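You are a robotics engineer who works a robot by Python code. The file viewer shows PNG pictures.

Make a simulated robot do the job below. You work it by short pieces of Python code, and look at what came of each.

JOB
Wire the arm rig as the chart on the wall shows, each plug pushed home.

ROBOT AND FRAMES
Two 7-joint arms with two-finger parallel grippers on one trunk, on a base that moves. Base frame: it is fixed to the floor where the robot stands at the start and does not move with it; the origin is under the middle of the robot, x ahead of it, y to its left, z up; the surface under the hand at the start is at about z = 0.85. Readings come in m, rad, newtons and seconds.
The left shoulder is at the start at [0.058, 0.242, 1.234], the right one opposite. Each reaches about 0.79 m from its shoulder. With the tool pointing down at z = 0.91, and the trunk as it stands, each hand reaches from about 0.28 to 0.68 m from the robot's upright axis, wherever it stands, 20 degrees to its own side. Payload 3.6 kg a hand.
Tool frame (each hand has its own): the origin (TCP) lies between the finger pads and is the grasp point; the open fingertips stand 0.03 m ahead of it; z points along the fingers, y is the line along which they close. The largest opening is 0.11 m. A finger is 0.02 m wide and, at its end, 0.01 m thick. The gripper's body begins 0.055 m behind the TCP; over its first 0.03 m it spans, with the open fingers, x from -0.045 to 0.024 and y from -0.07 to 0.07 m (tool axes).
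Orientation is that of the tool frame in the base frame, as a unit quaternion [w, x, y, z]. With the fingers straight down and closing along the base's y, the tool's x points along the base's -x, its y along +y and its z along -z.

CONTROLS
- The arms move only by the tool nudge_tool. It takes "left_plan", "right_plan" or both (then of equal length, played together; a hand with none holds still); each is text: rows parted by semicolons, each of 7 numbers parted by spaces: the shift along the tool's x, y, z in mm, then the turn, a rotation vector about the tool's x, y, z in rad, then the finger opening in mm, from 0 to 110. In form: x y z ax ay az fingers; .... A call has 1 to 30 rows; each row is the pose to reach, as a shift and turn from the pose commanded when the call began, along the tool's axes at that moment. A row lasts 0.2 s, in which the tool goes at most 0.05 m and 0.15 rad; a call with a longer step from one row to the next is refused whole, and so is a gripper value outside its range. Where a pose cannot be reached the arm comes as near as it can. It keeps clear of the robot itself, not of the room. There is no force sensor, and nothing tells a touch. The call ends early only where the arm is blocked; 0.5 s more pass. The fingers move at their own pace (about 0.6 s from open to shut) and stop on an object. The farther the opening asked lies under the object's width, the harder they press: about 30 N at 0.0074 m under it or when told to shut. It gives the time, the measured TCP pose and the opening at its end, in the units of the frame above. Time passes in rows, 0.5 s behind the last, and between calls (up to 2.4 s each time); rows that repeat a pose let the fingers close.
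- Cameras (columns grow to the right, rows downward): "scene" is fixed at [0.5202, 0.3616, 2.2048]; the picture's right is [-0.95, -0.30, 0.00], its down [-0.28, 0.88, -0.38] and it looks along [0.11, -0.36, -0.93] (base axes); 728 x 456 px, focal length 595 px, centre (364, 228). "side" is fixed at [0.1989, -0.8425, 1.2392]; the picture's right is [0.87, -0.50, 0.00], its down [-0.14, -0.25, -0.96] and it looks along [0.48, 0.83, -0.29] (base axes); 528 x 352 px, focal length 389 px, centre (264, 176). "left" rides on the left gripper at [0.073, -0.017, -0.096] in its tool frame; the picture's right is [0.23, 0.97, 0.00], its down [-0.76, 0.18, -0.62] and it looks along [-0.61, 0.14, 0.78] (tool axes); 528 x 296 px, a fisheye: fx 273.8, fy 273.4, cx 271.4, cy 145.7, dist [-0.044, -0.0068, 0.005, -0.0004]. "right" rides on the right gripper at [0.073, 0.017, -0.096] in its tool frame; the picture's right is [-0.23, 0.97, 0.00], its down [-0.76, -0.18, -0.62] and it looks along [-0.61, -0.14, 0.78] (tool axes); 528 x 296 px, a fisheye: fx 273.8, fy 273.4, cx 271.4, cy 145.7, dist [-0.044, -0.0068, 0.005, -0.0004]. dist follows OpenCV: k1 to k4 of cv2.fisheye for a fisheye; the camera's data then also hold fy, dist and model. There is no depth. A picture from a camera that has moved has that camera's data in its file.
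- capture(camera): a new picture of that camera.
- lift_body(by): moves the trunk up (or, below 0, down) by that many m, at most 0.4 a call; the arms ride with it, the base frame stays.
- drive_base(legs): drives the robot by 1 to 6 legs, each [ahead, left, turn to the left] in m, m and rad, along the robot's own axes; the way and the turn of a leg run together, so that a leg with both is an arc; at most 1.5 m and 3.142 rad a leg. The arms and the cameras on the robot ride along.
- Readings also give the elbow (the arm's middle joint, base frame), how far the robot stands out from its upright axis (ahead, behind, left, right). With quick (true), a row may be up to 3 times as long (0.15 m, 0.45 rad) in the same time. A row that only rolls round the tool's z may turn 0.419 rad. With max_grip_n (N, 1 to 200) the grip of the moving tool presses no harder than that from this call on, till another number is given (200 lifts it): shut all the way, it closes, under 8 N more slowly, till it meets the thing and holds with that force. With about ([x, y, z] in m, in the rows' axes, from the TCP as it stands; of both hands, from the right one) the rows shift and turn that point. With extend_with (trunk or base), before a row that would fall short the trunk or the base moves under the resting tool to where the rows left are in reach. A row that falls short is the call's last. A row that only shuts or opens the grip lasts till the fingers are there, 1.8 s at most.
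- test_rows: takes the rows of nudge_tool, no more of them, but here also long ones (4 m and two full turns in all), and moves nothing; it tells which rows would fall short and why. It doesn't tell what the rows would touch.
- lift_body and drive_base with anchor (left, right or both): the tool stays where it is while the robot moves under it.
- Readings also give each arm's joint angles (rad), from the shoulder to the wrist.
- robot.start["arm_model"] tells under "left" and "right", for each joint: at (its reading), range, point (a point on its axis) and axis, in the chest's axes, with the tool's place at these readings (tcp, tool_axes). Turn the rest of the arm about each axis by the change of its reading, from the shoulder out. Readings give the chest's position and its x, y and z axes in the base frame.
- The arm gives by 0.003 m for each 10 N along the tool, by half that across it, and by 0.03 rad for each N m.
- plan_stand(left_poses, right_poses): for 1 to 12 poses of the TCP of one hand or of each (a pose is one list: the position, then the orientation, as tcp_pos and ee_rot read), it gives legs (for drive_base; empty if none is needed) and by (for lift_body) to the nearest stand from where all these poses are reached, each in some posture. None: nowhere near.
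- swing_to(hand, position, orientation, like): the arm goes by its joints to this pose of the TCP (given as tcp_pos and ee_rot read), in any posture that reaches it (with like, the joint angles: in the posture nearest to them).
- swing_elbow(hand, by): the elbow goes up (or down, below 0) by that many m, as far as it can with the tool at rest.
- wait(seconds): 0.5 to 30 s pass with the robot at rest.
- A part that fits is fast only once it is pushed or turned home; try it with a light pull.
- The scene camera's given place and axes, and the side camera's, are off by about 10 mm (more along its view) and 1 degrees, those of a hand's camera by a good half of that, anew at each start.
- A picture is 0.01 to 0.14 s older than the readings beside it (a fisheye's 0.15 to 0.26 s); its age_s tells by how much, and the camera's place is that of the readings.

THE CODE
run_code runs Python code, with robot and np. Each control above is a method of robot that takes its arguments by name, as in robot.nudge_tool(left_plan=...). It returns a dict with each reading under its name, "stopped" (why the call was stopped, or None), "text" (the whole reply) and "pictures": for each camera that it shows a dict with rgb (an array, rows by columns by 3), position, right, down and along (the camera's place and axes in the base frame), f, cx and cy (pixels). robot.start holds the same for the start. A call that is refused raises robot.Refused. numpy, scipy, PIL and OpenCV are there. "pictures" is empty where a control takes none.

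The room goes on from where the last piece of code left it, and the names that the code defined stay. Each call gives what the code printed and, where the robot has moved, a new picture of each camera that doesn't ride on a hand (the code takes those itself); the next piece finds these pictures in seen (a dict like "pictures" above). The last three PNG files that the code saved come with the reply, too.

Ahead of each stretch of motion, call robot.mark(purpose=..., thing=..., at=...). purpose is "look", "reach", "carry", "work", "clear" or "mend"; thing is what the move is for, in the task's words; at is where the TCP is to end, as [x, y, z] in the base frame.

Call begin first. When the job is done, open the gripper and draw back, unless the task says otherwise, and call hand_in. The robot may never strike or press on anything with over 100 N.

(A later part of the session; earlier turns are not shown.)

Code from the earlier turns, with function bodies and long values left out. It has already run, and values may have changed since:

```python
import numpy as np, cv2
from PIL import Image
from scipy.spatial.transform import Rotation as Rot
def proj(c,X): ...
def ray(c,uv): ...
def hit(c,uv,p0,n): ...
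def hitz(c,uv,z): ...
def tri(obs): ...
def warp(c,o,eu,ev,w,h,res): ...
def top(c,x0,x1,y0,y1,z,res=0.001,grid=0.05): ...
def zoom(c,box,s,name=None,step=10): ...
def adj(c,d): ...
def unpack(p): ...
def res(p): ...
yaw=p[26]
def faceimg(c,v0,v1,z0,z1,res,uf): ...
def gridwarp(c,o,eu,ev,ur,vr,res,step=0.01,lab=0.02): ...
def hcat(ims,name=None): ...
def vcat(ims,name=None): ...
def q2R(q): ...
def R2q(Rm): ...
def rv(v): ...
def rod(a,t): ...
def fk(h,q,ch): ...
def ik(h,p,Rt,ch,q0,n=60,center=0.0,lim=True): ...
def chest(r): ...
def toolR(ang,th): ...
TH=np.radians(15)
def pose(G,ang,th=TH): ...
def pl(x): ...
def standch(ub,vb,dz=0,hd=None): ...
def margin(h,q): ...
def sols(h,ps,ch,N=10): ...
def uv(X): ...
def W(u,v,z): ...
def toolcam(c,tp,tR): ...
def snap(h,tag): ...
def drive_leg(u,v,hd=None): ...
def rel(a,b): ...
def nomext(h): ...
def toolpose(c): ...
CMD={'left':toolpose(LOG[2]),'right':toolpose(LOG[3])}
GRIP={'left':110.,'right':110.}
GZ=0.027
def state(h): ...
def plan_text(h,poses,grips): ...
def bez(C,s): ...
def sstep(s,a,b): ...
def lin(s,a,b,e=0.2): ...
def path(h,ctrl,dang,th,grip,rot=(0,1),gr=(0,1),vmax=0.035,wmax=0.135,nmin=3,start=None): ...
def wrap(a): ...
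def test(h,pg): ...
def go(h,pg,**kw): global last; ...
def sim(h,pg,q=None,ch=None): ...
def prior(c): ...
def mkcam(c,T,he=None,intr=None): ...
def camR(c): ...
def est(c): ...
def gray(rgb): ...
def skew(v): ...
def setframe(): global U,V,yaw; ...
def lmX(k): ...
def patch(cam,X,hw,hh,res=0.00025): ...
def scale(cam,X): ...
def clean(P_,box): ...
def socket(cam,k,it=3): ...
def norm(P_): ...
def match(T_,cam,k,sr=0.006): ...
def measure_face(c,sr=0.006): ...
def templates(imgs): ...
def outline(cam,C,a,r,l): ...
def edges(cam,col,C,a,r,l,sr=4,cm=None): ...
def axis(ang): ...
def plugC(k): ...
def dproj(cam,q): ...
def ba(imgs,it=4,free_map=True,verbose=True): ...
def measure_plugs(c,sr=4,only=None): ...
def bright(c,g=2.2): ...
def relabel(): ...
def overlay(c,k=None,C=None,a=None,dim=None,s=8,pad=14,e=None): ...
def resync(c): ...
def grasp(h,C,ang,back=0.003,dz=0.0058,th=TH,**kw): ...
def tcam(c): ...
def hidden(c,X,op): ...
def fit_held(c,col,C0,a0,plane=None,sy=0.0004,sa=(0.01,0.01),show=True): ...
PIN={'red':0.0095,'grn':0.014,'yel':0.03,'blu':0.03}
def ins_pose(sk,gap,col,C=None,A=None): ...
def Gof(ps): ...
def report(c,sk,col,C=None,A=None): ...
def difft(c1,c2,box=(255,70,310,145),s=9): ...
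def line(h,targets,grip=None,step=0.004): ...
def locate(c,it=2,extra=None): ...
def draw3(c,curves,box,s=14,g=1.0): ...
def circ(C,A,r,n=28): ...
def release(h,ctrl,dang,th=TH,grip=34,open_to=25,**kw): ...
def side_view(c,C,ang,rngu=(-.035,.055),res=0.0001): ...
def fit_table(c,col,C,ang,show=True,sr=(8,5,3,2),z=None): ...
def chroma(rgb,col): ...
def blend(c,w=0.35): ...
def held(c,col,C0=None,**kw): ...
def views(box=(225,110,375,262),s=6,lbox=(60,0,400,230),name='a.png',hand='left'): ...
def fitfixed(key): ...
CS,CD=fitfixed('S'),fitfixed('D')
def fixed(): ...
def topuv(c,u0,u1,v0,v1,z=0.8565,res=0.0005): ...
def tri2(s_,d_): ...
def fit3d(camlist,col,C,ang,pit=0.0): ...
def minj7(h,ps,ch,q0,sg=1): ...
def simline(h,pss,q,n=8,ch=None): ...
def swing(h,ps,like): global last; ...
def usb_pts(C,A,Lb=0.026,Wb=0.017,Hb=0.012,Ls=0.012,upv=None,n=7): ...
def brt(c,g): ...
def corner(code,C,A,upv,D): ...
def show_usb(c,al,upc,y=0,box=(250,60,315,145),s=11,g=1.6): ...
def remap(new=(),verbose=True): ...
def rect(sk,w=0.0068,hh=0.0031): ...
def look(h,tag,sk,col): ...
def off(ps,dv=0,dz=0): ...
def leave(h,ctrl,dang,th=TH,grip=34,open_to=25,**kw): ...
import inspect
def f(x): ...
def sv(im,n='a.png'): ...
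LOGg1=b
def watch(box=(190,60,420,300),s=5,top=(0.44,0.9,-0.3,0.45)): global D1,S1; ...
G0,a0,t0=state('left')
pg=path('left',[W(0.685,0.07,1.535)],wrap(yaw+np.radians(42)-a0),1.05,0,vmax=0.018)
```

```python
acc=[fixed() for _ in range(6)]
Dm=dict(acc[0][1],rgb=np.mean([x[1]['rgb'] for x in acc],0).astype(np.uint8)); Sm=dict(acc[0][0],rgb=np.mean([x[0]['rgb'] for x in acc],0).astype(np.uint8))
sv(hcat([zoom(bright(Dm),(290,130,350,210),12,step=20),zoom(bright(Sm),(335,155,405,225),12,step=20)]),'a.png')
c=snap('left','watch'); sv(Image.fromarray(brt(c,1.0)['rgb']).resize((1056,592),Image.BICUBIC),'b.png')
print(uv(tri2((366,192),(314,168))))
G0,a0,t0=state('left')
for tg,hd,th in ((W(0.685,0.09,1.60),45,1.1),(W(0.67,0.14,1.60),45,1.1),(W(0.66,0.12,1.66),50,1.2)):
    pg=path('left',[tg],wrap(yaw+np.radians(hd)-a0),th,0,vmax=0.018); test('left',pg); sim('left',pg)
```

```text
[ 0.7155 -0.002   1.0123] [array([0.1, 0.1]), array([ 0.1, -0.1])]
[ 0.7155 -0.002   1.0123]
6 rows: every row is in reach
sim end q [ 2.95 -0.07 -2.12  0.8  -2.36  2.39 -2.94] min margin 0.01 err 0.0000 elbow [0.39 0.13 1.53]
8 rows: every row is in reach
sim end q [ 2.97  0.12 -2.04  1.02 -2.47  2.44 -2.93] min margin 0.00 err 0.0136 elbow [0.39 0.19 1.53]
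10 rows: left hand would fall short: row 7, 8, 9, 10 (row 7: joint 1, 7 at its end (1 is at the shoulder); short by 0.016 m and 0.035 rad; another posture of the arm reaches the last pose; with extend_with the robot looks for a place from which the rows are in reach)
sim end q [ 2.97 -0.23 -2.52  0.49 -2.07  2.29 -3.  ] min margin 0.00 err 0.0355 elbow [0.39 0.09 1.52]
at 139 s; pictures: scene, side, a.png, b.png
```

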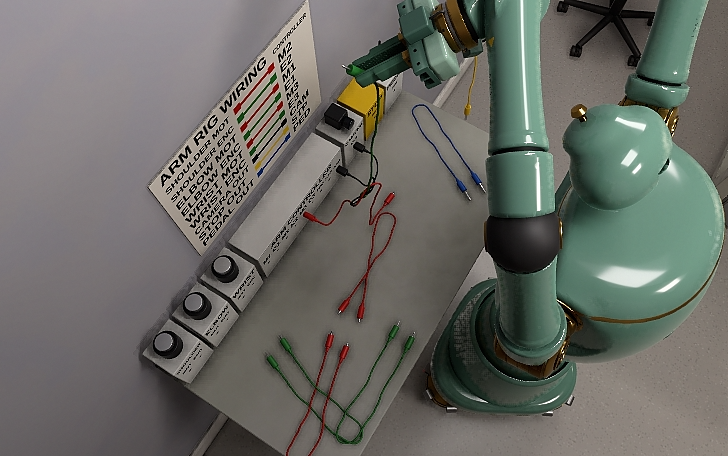

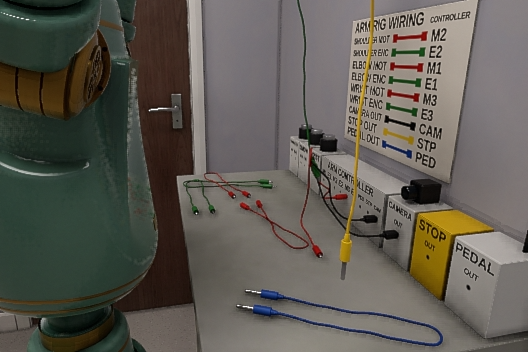

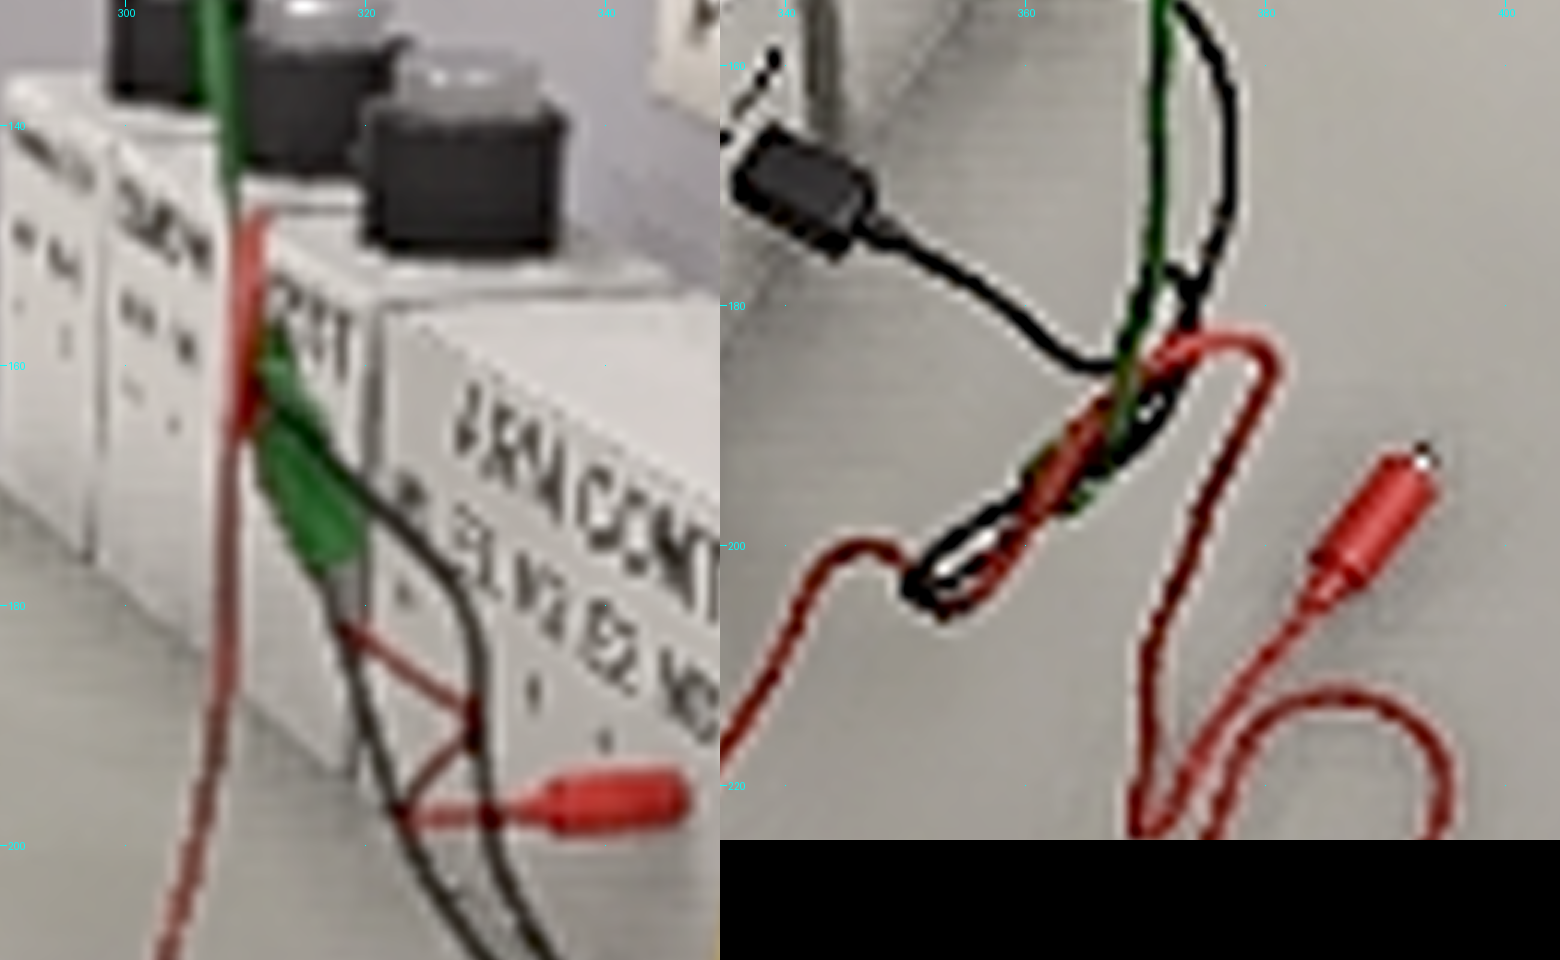

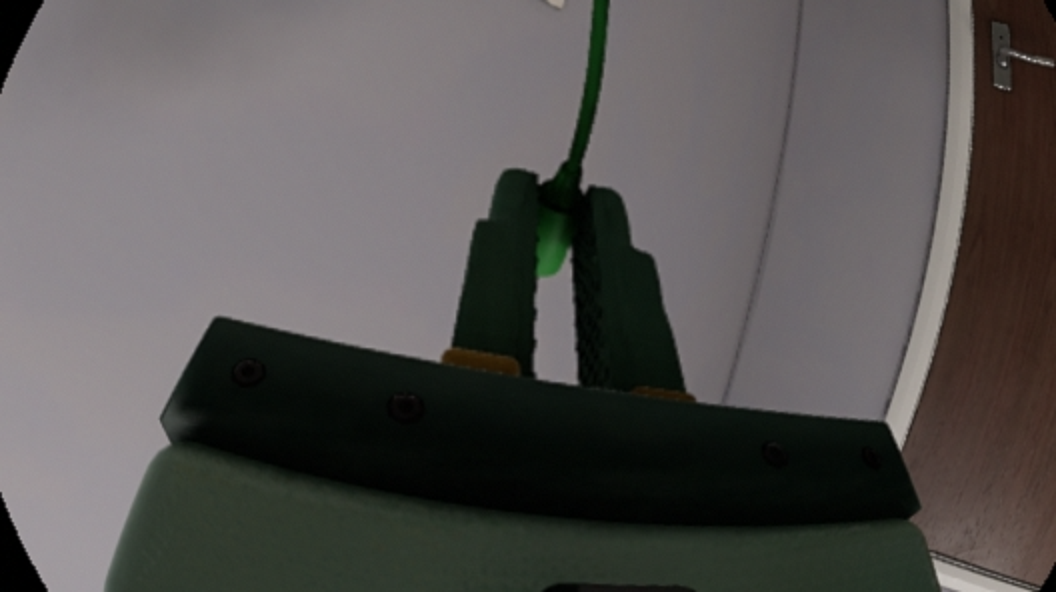

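```python
G0,a0,t0=state('left')
for tg,hd,th in ((W(0.685,0.07,1.60),42,1.05),(W(0.685,0.07,1.60),30,1.2),(W(0.685,0.07,1.60),55,1.2),(W(0.66,0.07,1.60),42,1.2),(W(0.66,0.07,1.62),35,1.3),(W(0.685,0.07,1.66),35,1.4),(W(0.685,0.07,1.66),50,1.4)):
    pg=path('left',[tg],wrap(yaw+np.radians(hd)-a0),th,0,vmax=0.018); print(uv(tg),hd,th); sim('left',pg)
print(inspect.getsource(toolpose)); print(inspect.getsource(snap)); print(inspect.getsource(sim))
```

```text
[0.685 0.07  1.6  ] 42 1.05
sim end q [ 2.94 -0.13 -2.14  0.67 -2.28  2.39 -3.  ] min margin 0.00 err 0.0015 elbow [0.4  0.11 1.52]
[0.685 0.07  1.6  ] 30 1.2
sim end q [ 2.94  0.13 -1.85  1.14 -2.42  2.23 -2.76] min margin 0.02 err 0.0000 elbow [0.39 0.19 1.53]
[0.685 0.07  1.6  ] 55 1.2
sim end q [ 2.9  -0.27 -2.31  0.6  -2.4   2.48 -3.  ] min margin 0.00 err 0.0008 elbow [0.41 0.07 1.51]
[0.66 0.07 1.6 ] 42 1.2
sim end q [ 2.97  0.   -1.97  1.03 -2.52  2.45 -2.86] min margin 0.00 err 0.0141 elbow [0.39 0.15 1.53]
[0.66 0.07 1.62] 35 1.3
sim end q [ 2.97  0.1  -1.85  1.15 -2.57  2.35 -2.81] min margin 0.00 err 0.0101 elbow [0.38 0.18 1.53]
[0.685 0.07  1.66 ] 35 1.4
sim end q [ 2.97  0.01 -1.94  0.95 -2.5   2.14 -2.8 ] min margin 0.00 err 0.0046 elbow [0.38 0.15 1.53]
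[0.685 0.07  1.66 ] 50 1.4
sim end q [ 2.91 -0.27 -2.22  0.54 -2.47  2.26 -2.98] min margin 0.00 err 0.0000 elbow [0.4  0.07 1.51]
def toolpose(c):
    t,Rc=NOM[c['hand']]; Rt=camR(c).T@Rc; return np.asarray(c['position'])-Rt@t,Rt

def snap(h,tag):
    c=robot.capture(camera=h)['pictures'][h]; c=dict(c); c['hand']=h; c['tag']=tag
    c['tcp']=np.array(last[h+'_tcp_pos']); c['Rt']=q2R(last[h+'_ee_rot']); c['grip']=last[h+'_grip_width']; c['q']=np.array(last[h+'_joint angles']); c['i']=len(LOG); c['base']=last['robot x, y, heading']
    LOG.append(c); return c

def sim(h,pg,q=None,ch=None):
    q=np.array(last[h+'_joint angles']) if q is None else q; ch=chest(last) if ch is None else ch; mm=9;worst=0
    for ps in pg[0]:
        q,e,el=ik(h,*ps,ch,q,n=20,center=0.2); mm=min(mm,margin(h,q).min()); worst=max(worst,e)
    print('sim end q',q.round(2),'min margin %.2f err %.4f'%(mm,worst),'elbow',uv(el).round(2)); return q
at 139 s; pictures: none, as the robot has not moved
```

```python
G0,a0,t0=state('left')
pg=path('left',[W(0.695,0.075,1.595)],wrap(yaw+np.radians(30)-a0),1.25,0,vmax=0.015); test('left',pg); sim('left',pg)
go('left',pg); watch(box=(240,80,420,280),s=6)
```

```text
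6 rows: every row is in reach
sim end q [ 2.93  0.16 -1.85  1.21 -2.45  2.18 -2.69] min margin 0.02 err 0.0000 elbow [0.39 0.2  1.53]
t 140.6 stopped None err uvz mm [ 1.1 -2.5 -0.4] grip 0.0128 q [2.96, 0.157, -1.904, 1.22, -2.375, 2.128, -2.658]
at 141 s; pictures: scene, side, b.png, a.png
```

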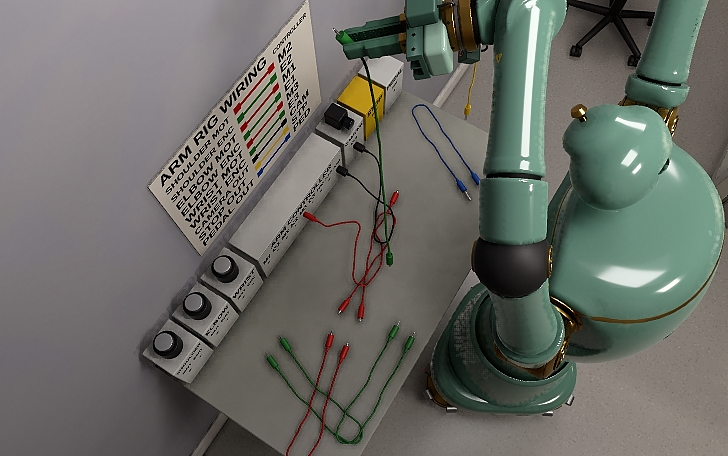

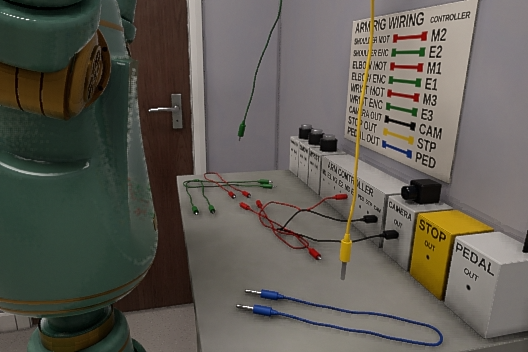

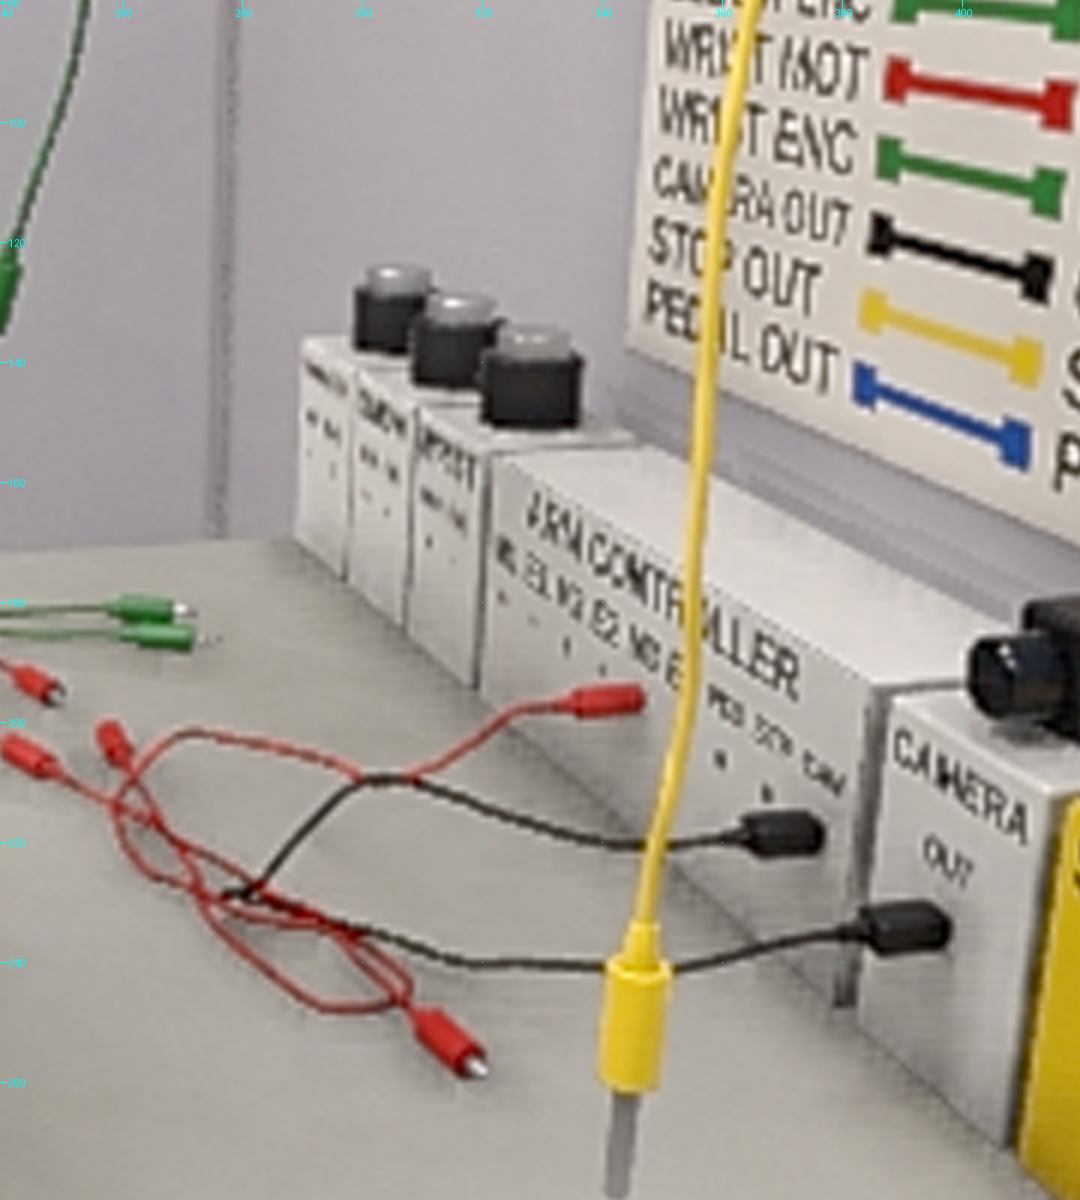

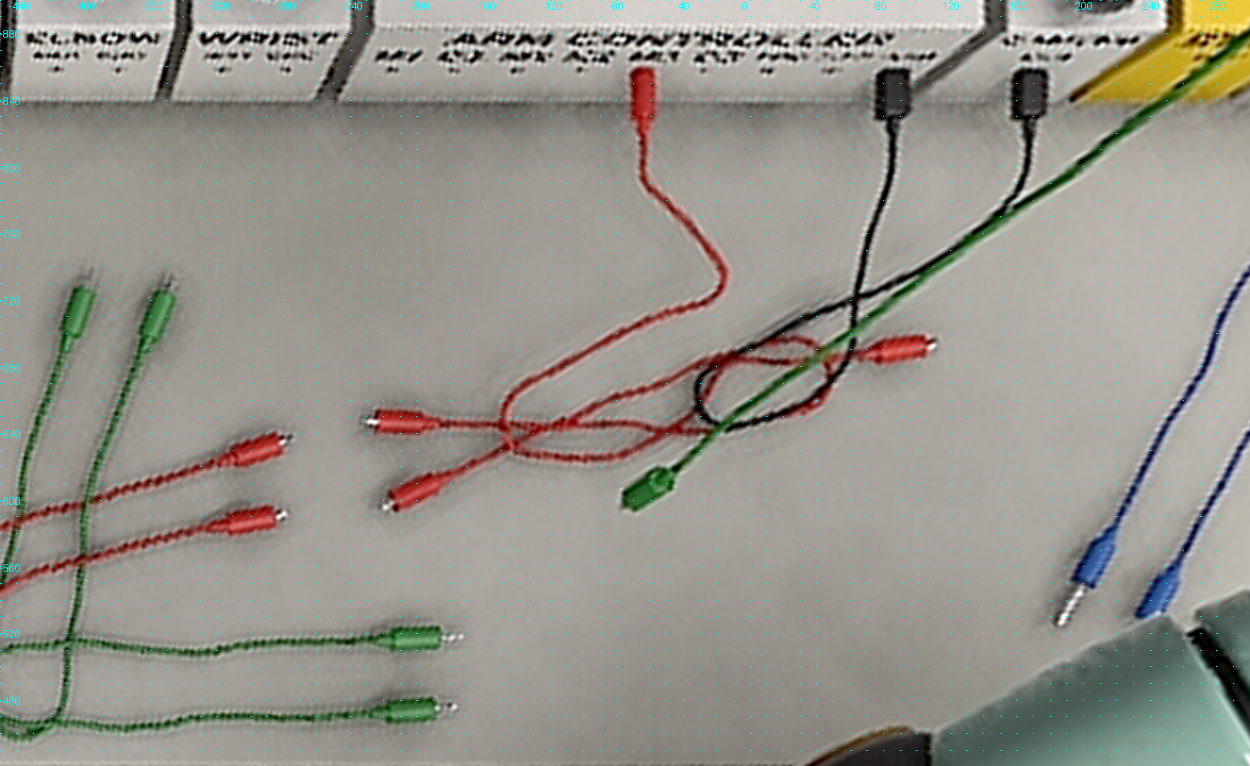

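```python
watch(box=(200,60,420,280),s=5)
print(robot.capture(camera='side')['t'])
c=snap('left','watch')
sv(hcat([zoom(brt(LOGg1,1.6),(250,70,315,150),7),zoom(brt(c,2.5),(250,70,315,150),7)]),'c.png')
G0,a0,t0=state('left')
for tg,hd,th in ((W(0.57,0.055,1.42),30,0.7),(W(0.57,0.055,1.42),20,0.9),(W(0.58,0.06,1.42),45,0.6),(W(0.58,0.06,1.42),10,0.6)):
    pg=path('left',[tg],wrap(yaw+np.radians(hd)-a0),th,0,vmax=0.025); print(uv(tg),hd,th); sim('left',pg); test('left',pg)
```

```text
Traceback (most recent call last):
  File "code89", line 2, in <module>
    print(robot.capture(camera='side')['t'])
          ~~~~~~~~~~~~~~~~~~~~~~~~~~~~^^^^^
KeyError: 't'
at 145 s; pictures: b.png, a.png
```

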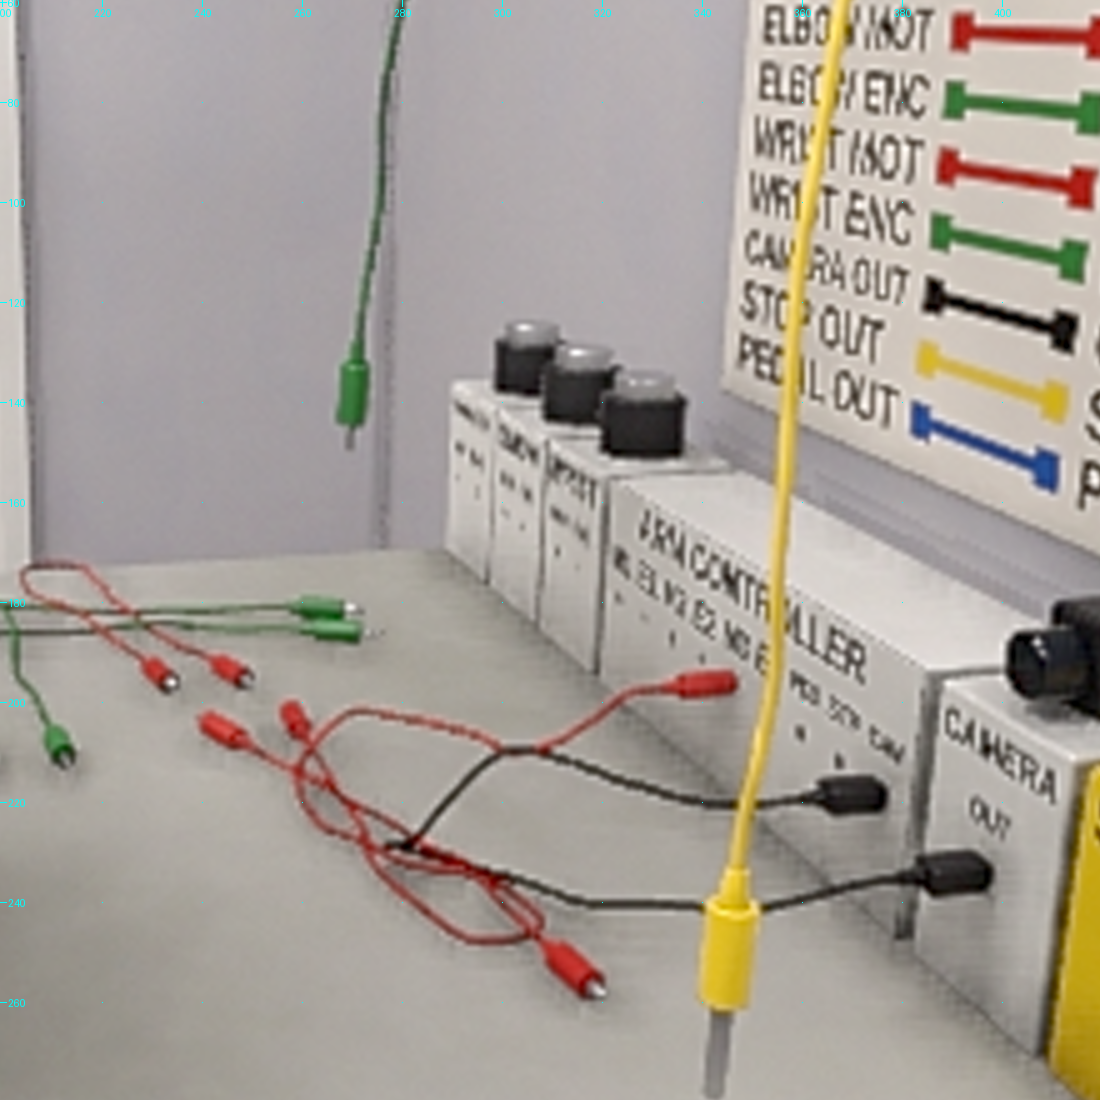

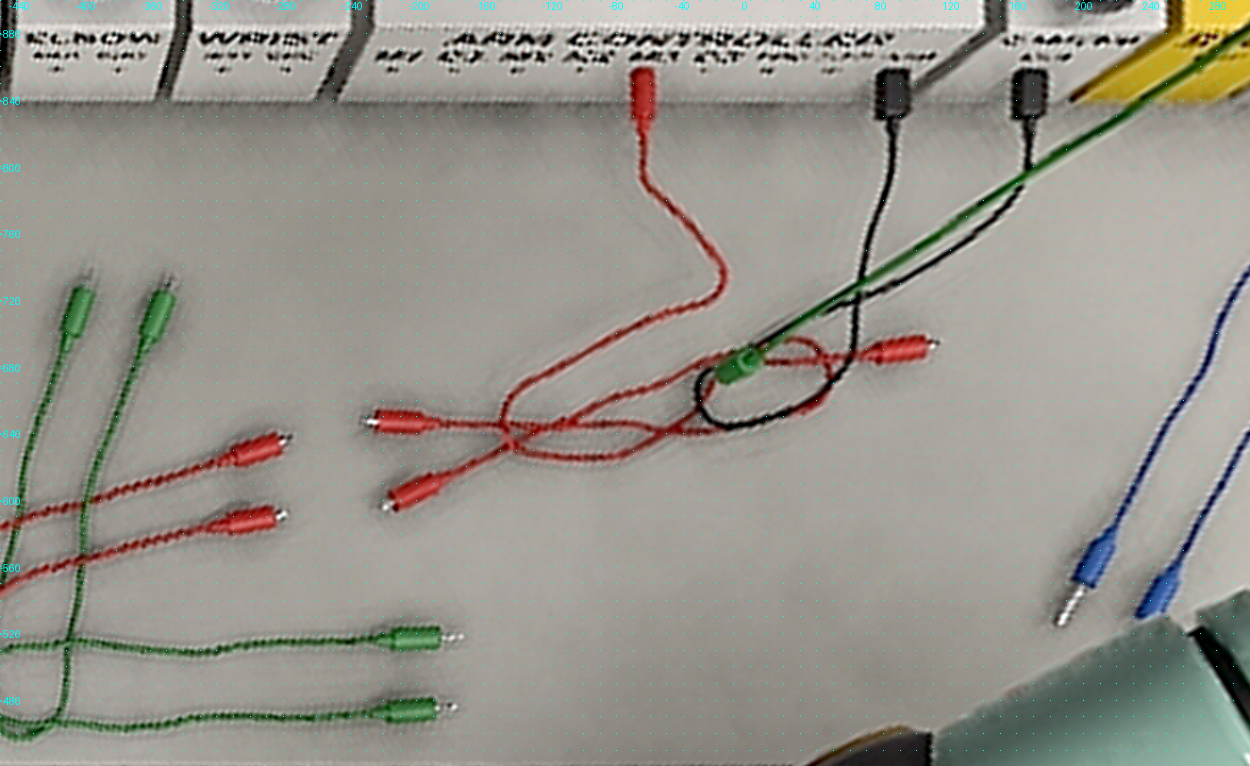

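```python
c=snap('left','watch')
sv(hcat([zoom(brt(LOGg1,1.6),(250,70,315,150),7),zoom(brt(c,2.5),(250,70,315,150),7)]),'c.png')
G0,a0,t0=state('left')
for tg,hd,th in ((W(0.57,0.055,1.42),30,0.7),(W(0.57,0.055,1.42),20,0.9),(W(0.58,0.08,1.42),45,0.6),(W(0.58,0.08,1.42),60,0.6),(W(0.56,0.10,1.42),70,0.6)):
    pg=path('left',[tg],wrap(yaw+np.radians(hd)-a0),th,0,vmax=0.025); print(uv(tg),hd,th); sim('left',pg); test('left',pg)
watch(box=(200,60,420,280),s=4)
```

```text
[0.57  0.055 1.42 ] 30 0.7
sim end q [ 2.85  0.38 -1.61  1.75 -2.15  2.57 -2.4 ] min margin 0.02 err 0.0000 elbow [0.41 0.26 1.51]
11 rows: every row is in reach
[0.57  0.055 1.42 ] 20 0.9
sim end q [ 2.79  0.44 -1.47  1.95 -2.31  2.54 -2.41] min margin 0.02 err 0.0000 elbow [0.41 0.28 1.5 ]
11 rows: every row is in reach
[0.58 0.08 1.42] 45 0.6
sim end q [ 2.92  0.35 -1.82  1.62 -2.07  2.61 -2.37] min margin 0.00 err 0.0000 elbow [0.39 0.25 1.52]
10 rows: every row is in reach
[0.58 0.08 1.42] 60 0.6
sim end q [ 2.97  0.24 -1.97  1.52 -2.05  2.7  -2.31] min margin 0.00 err 0.0097 elbow [0.38 0.22 1.53]
10 rows: every row is in reach
[0.56 0.1  1.42] 70 0.6
sim end q [ 2.97  0.25 -2.03  1.55 -2.14  2.86 -2.34] min margin 0.00 err 0.0330 elbow [0.39 0.22 1.53]
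11 rows: left hand would fall short: row 6, 7, 8, 9, 10, 11 (row 6: joint 1, 6 at its end (1 is at the shoulder); short by 0.01 m and 0.052 rad; the last pose is in reach with the trunk moved by 0.05 m; with extend_with the robot looks for a place from which the rows are in reach)
at 146 s; pictures: scene, side, c.png, b.png, a.png
```

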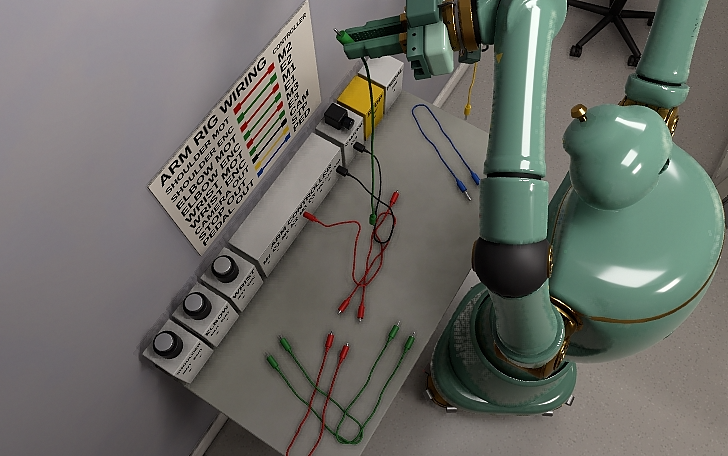

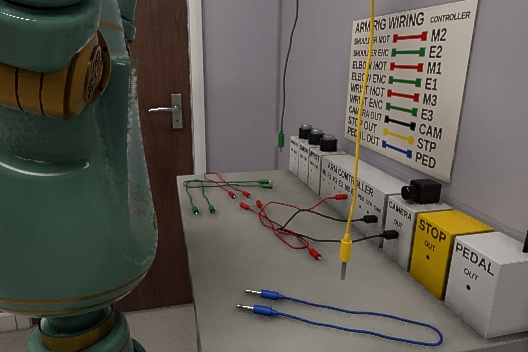

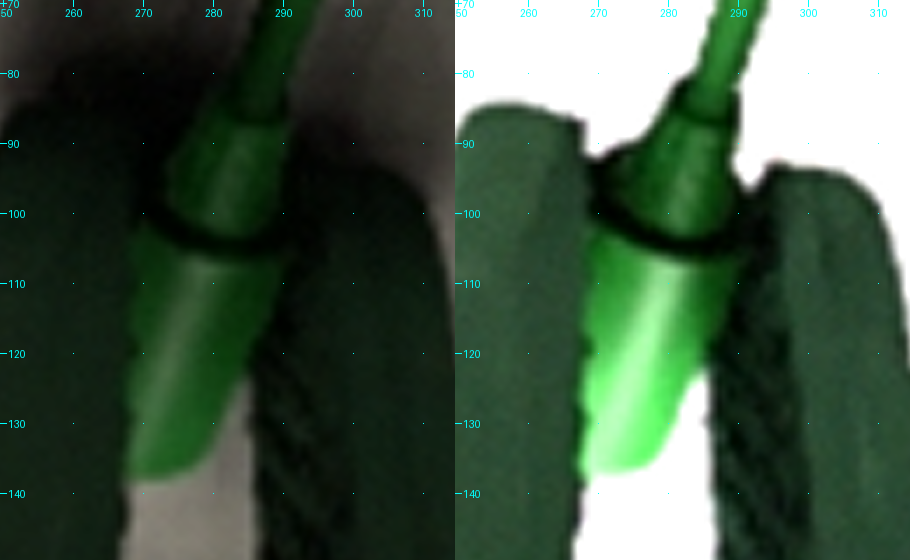

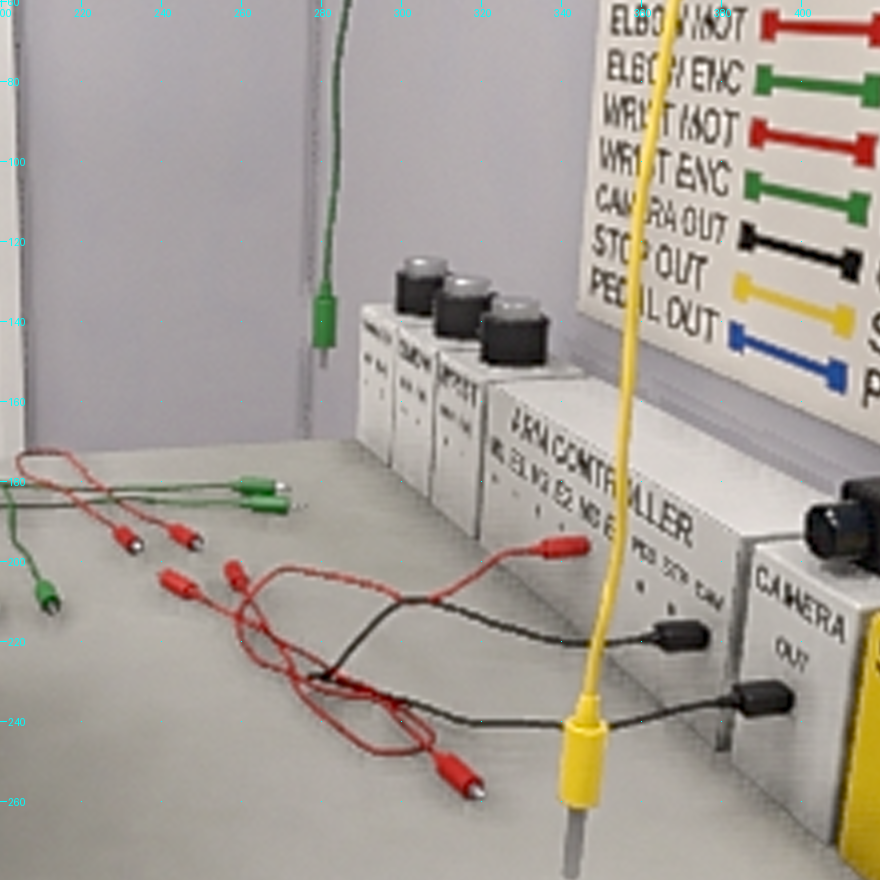

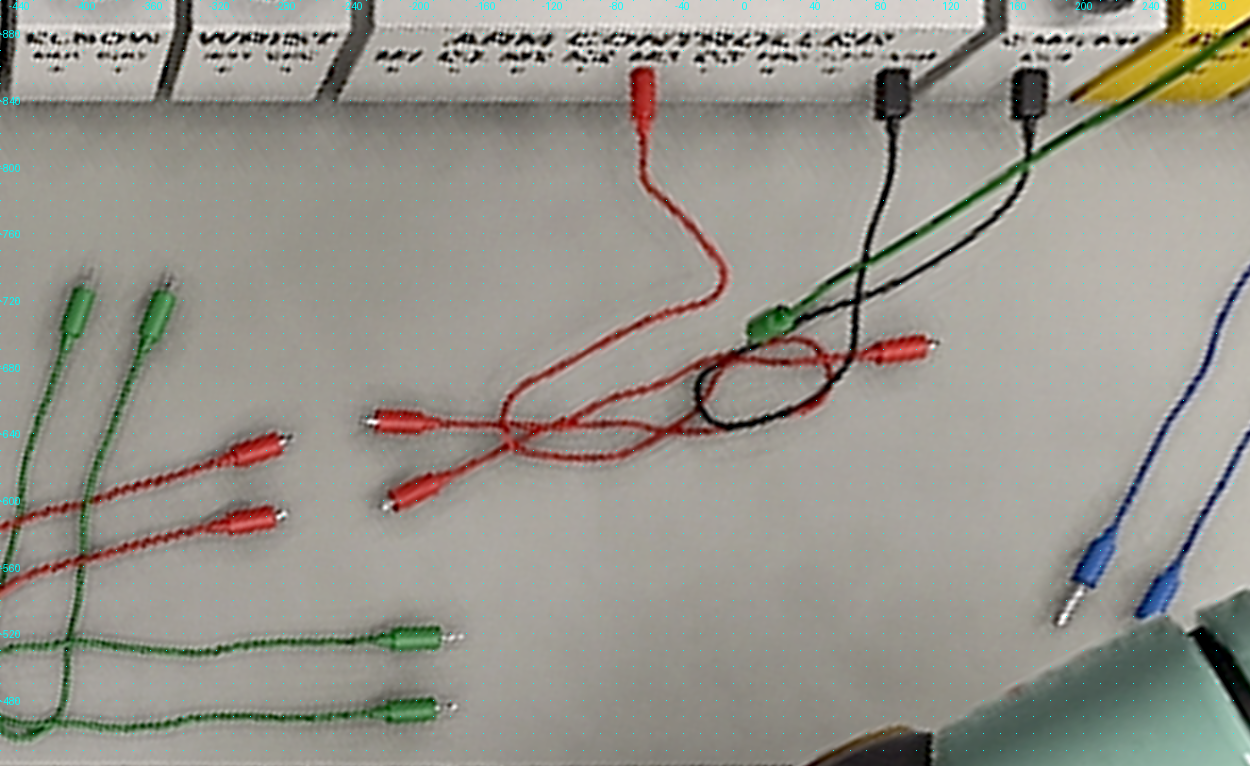

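```python
G0,a0,t0=state('left')
pg=path('left',[W(0.60,0.055,1.53),W(0.572,0.045,1.43)],wrap(yaw+np.radians(22)-a0),0.9,0,vmax=0.017); print(len(pg[0])); sim('left',pg); test('left',pg)
robot.mark(purpose='carry',thing='green lead plug to E3, its loose end laid on the table',at=[float(x) for x in ins_pose('E3',0.021,'grn')[0]])
go('left',pg); watch(box=(180,100,400,290),s=5)
```

```text
14
sim end q [ 2.83  0.39 -1.51  1.88 -2.31  2.55 -2.42] min margin 0.00 err 0.0000 elbow [0.41 0.27 1.51]
14 rows: every row is in reach
t 149.4 stopped None err uvz mm [-0.9 -2.   0.5] grip 0.0128 q [2.836, 0.387, -1.51, 1.876, -2.295, 2.539, -2.409]
at 150 s; pictures: scene, side, b.png, a.png
```

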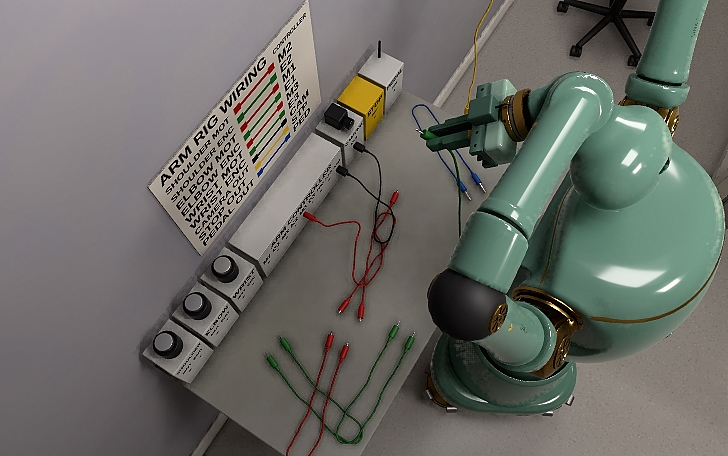

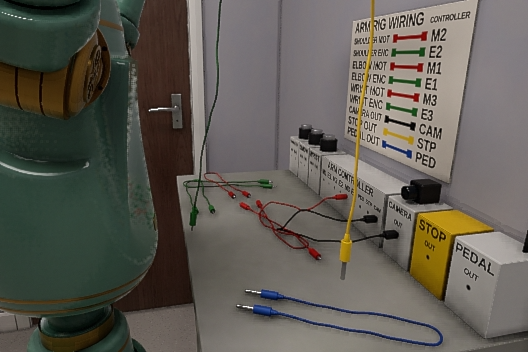

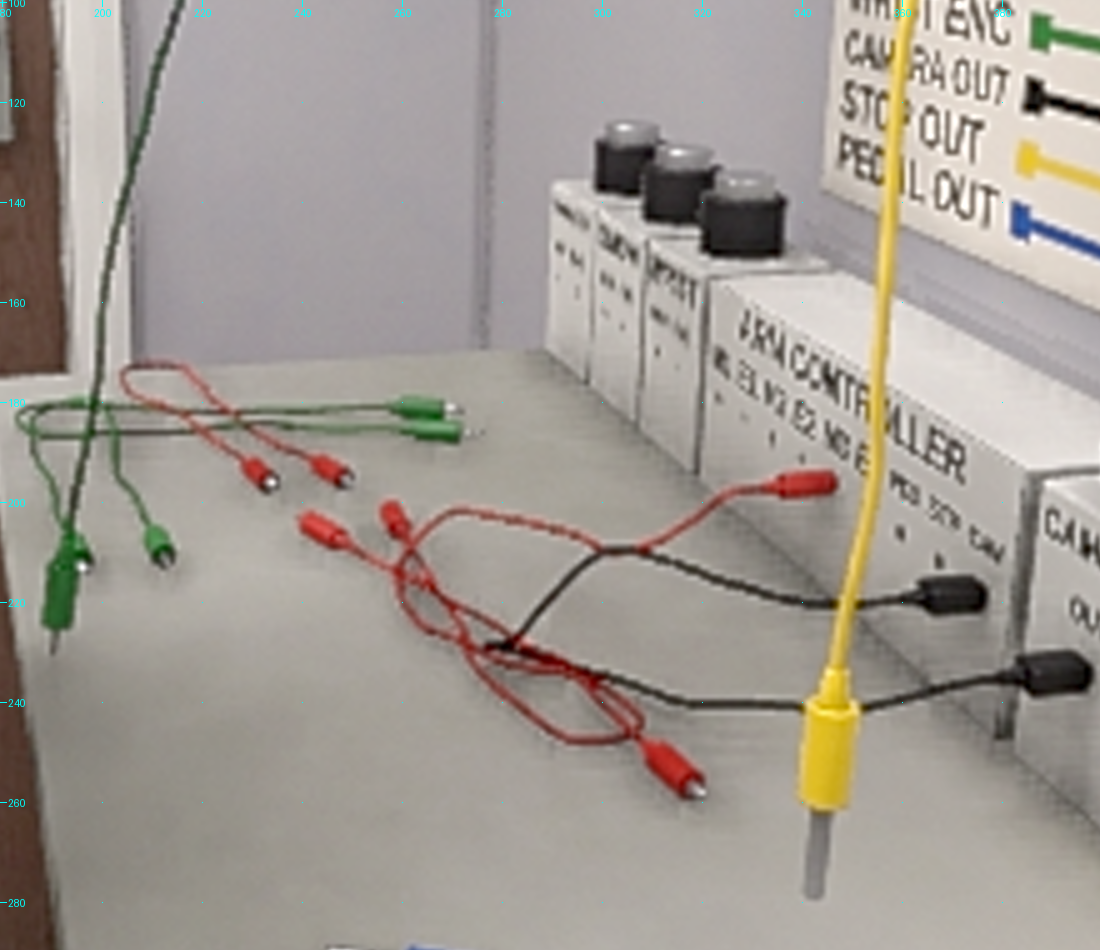

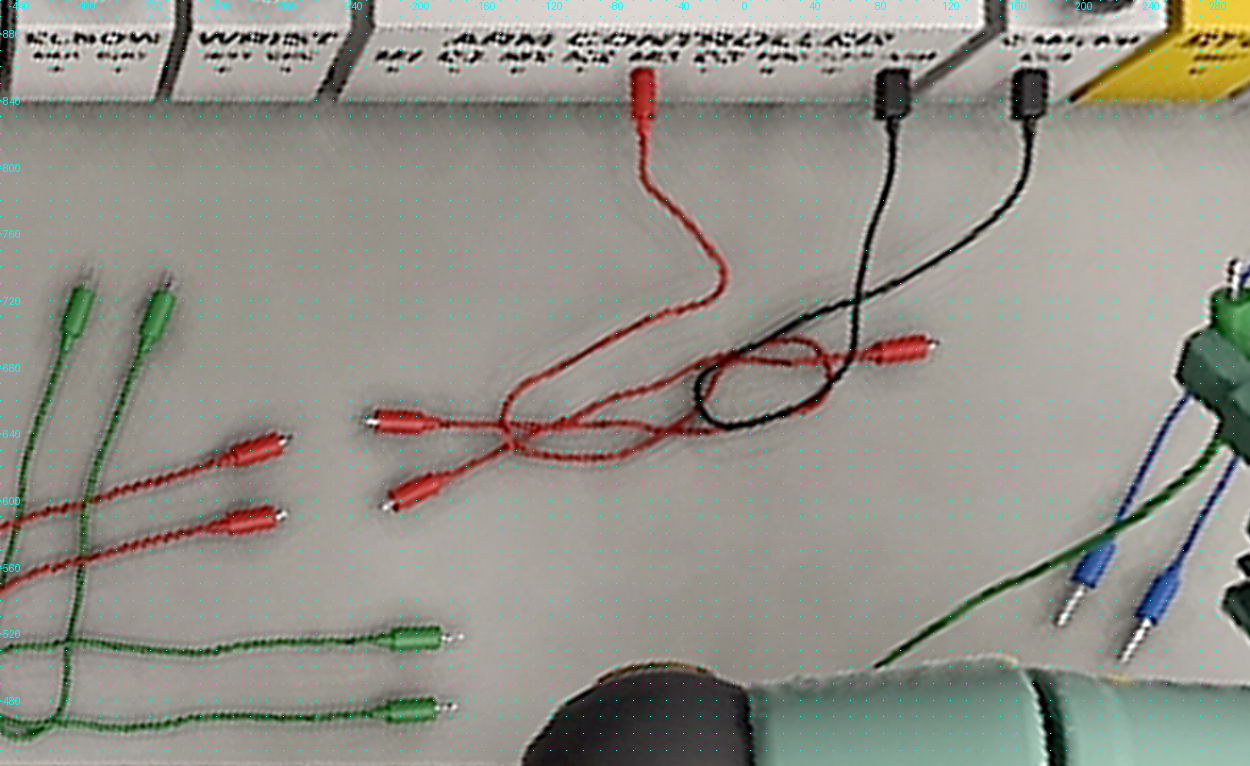

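```python
ims=[]
for i in range(8):
    d_=dict(CD,rgb=robot.capture(camera='side')['pictures']['side']['rgb']); ims.append(zoom(bright(d_),(180,180,250,260),2,step=20))
sv(hcat(ims),'a.png')
for u_ in (0.48,0.5,0.52,0.54): print(u_,proj(CD,W(u_,0.03,0.88)[None]).round(0))
```

```text
0.48 [[204. 228.]]
0.5 [[213. 227.]]
0.52 [[222. 227.]]
0.54 [[231. 226.]]
at 153 s; pictures: a.png
```

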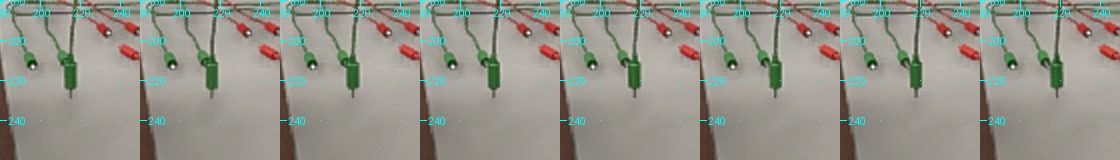

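```python
from scipy.interpolate import CubicSpline, PchipInterpolator
def via(h,pts,hds,ths,grip=None,vmax=0.035,wmax=0.135,nmin=3,start=None,gr=(0,1)):
    """smooth way of the grasp point through pts; hds are turns (rad) from the start heading, ths tilts"""
    G0,a0,t0=state(h) if start is None else start[:3]; g0=GRIP[h] if start is None else start[3]; grip=g0 if grip is None else grip
    Pp=np.array([G0]+list(pts)); d=np.r_[0,np.cumsum(np.linalg.norm(np.diff(Pp,axis=0),axis=1)**0.75)]; d/=d[-1]
    cs=CubicSpline(d,Pp,bc_type='natural'); ha=PchipInterpolator(d,np.r_[0,hds]); ta=PchipInterpolator(d,np.r_[t0,ths])
    E=Rot.from_matrix(toolR(a0,t0).T@CMD[h][1]).as_rotvec() if start is None else np.zeros(3)
    def f(s):
        Rm=toolR(a0+float(ha(s)),float(ta(s)))@rv(E*(1-s)); return cs(s)-GZ*Rm[:,2],Rm
    ss=np.linspace(0,1,301); Q=[f(s) for s in ss]
    cost=np.r_[0,np.cumsum([max(np.linalg.norm(b[0]-a[0])/vmax,Rot.from_matrix(a[1].T@b[1]).magnitude()/wmax)+1e-9 for a,b in zip(Q[:-1],Q[1:])])]
    T=cost[-1]; N=max(nmin,int(np.ceil(T+2.0))); e=min(0.5,2.0/N)
    sv_=[np.interp(lin(i/N,0,1,e)*T,cost,ss) for i in range(1,N+1)]
    return [f(s) for s in sv_],[g0+(grip-g0)*sstep(s,*gr) for s in sv_]
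G0,a0,t0=state('left'); h0=np.degrees(wrap(a0-yaw))
ps=ins_pose('E3',PIN['grn']+0.007,'grn'); G1=Gof(ps); print(uv(G1))
pts=[W(0.59,0.045,1.385),W(0.66,0.06,1.305),W(0.73,0.125,1.215),W(0.775,0.195,1.12),W(0.785,0.17,1.04),W(0.775,0.08,0.965),G1]
pg=via('left',pts,np.radians(np.array([22,25,30,30,20,5,0])-h0),[0.85,0.7,0.55,0.42,0.32,TH,TH],vmax=0.03)
print(len(pg[0])); sim('left',pg); test('left',(pg[0][:30],pg[1][:30]))
print(np.array([uv(Gof(p)) for p in pg[0]]).round(3))
```

```text
[0.7995 0.046  0.9086]
26
sim end q [ 1.54  0.42 -1.73  1.45 -2.33  1.44 -2.43] min margin 0.16 err 0.0000 elbow [0.58 0.27 1.19]
26 rows: every row is in reach
[[0.574 0.045 1.423]
 [0.581 0.045 1.402]
 [0.595 0.045 1.377]
 [0.613 0.047 1.354]
 [0.632 0.051 1.333]
 [0.652 0.057 1.313]
 [0.671 0.065 1.293]
 [0.688 0.077 1.274]
 [0.703 0.091 1.254]
 [0.717 0.107 1.235]
 [0.73  0.124 1.216]
 [0.741 0.143 1.197]
 [0.752 0.161 1.178]
 [0.762 0.178 1.157]
 [0.771 0.191 1.134]
 [0.778 0.196 1.106]
 [0.784 0.192 1.078]
 [0.785 0.179 1.052]
 [0.784 0.16  1.029]
 [0.78  0.138 1.011]
 [0.776 0.115 0.993]
 [0.774 0.091 0.976]
 [0.777 0.071 0.955]
 [0.787 0.057 0.932]
 [0.796 0.049 0.914]
 [0.8   0.046 0.909]]
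at 154 s; pictures: scene, side
```

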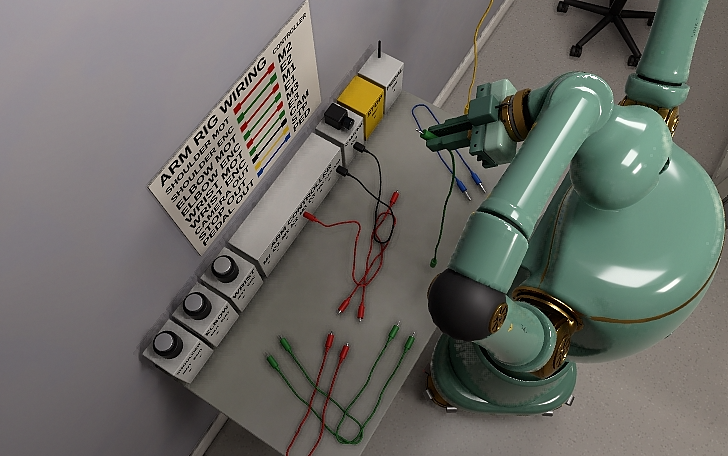

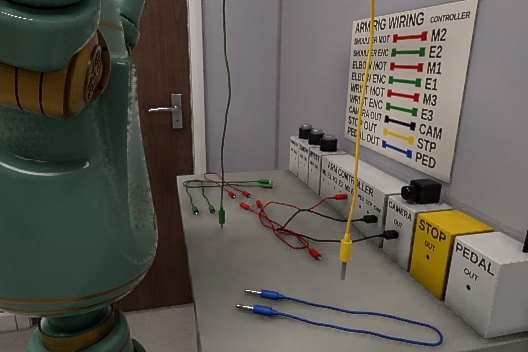

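```python
go('left',pg)
c=look('left','pre E3','E3','grn')
sv(hcat([zoom(brt(LOGg1,1.6),(250,70,315,160),7),zoom(brt(c,2.0),(250,70,315,160),7)]),'c.png')
watch(box=(200,150,420,290),s=5)
```

```text
t 159.9 stopped None err uvz mm [ 0.7 -0.4  0.4] grip 0.0129 q [1.525, 0.426, -1.714, 1.463, -2.36, 1.464, -2.436]
located on ['WM', 'WE', 'M1', 'lM1', 'E1', 'M2', 'E2', 'PED', 'STP'] max res 0.08 shift [-1.  -0.7  1. ]
shoulder-socket uvz mm [-19.92  -0.69   1.52] tip [-5.92 -0.7   1.59] axis [ 1.    -0.001  0.005] | vs cmd [ 1.  -0.8  1.4]
at 160 s; pictures: scene, side, c.png, b.png, a.png
```

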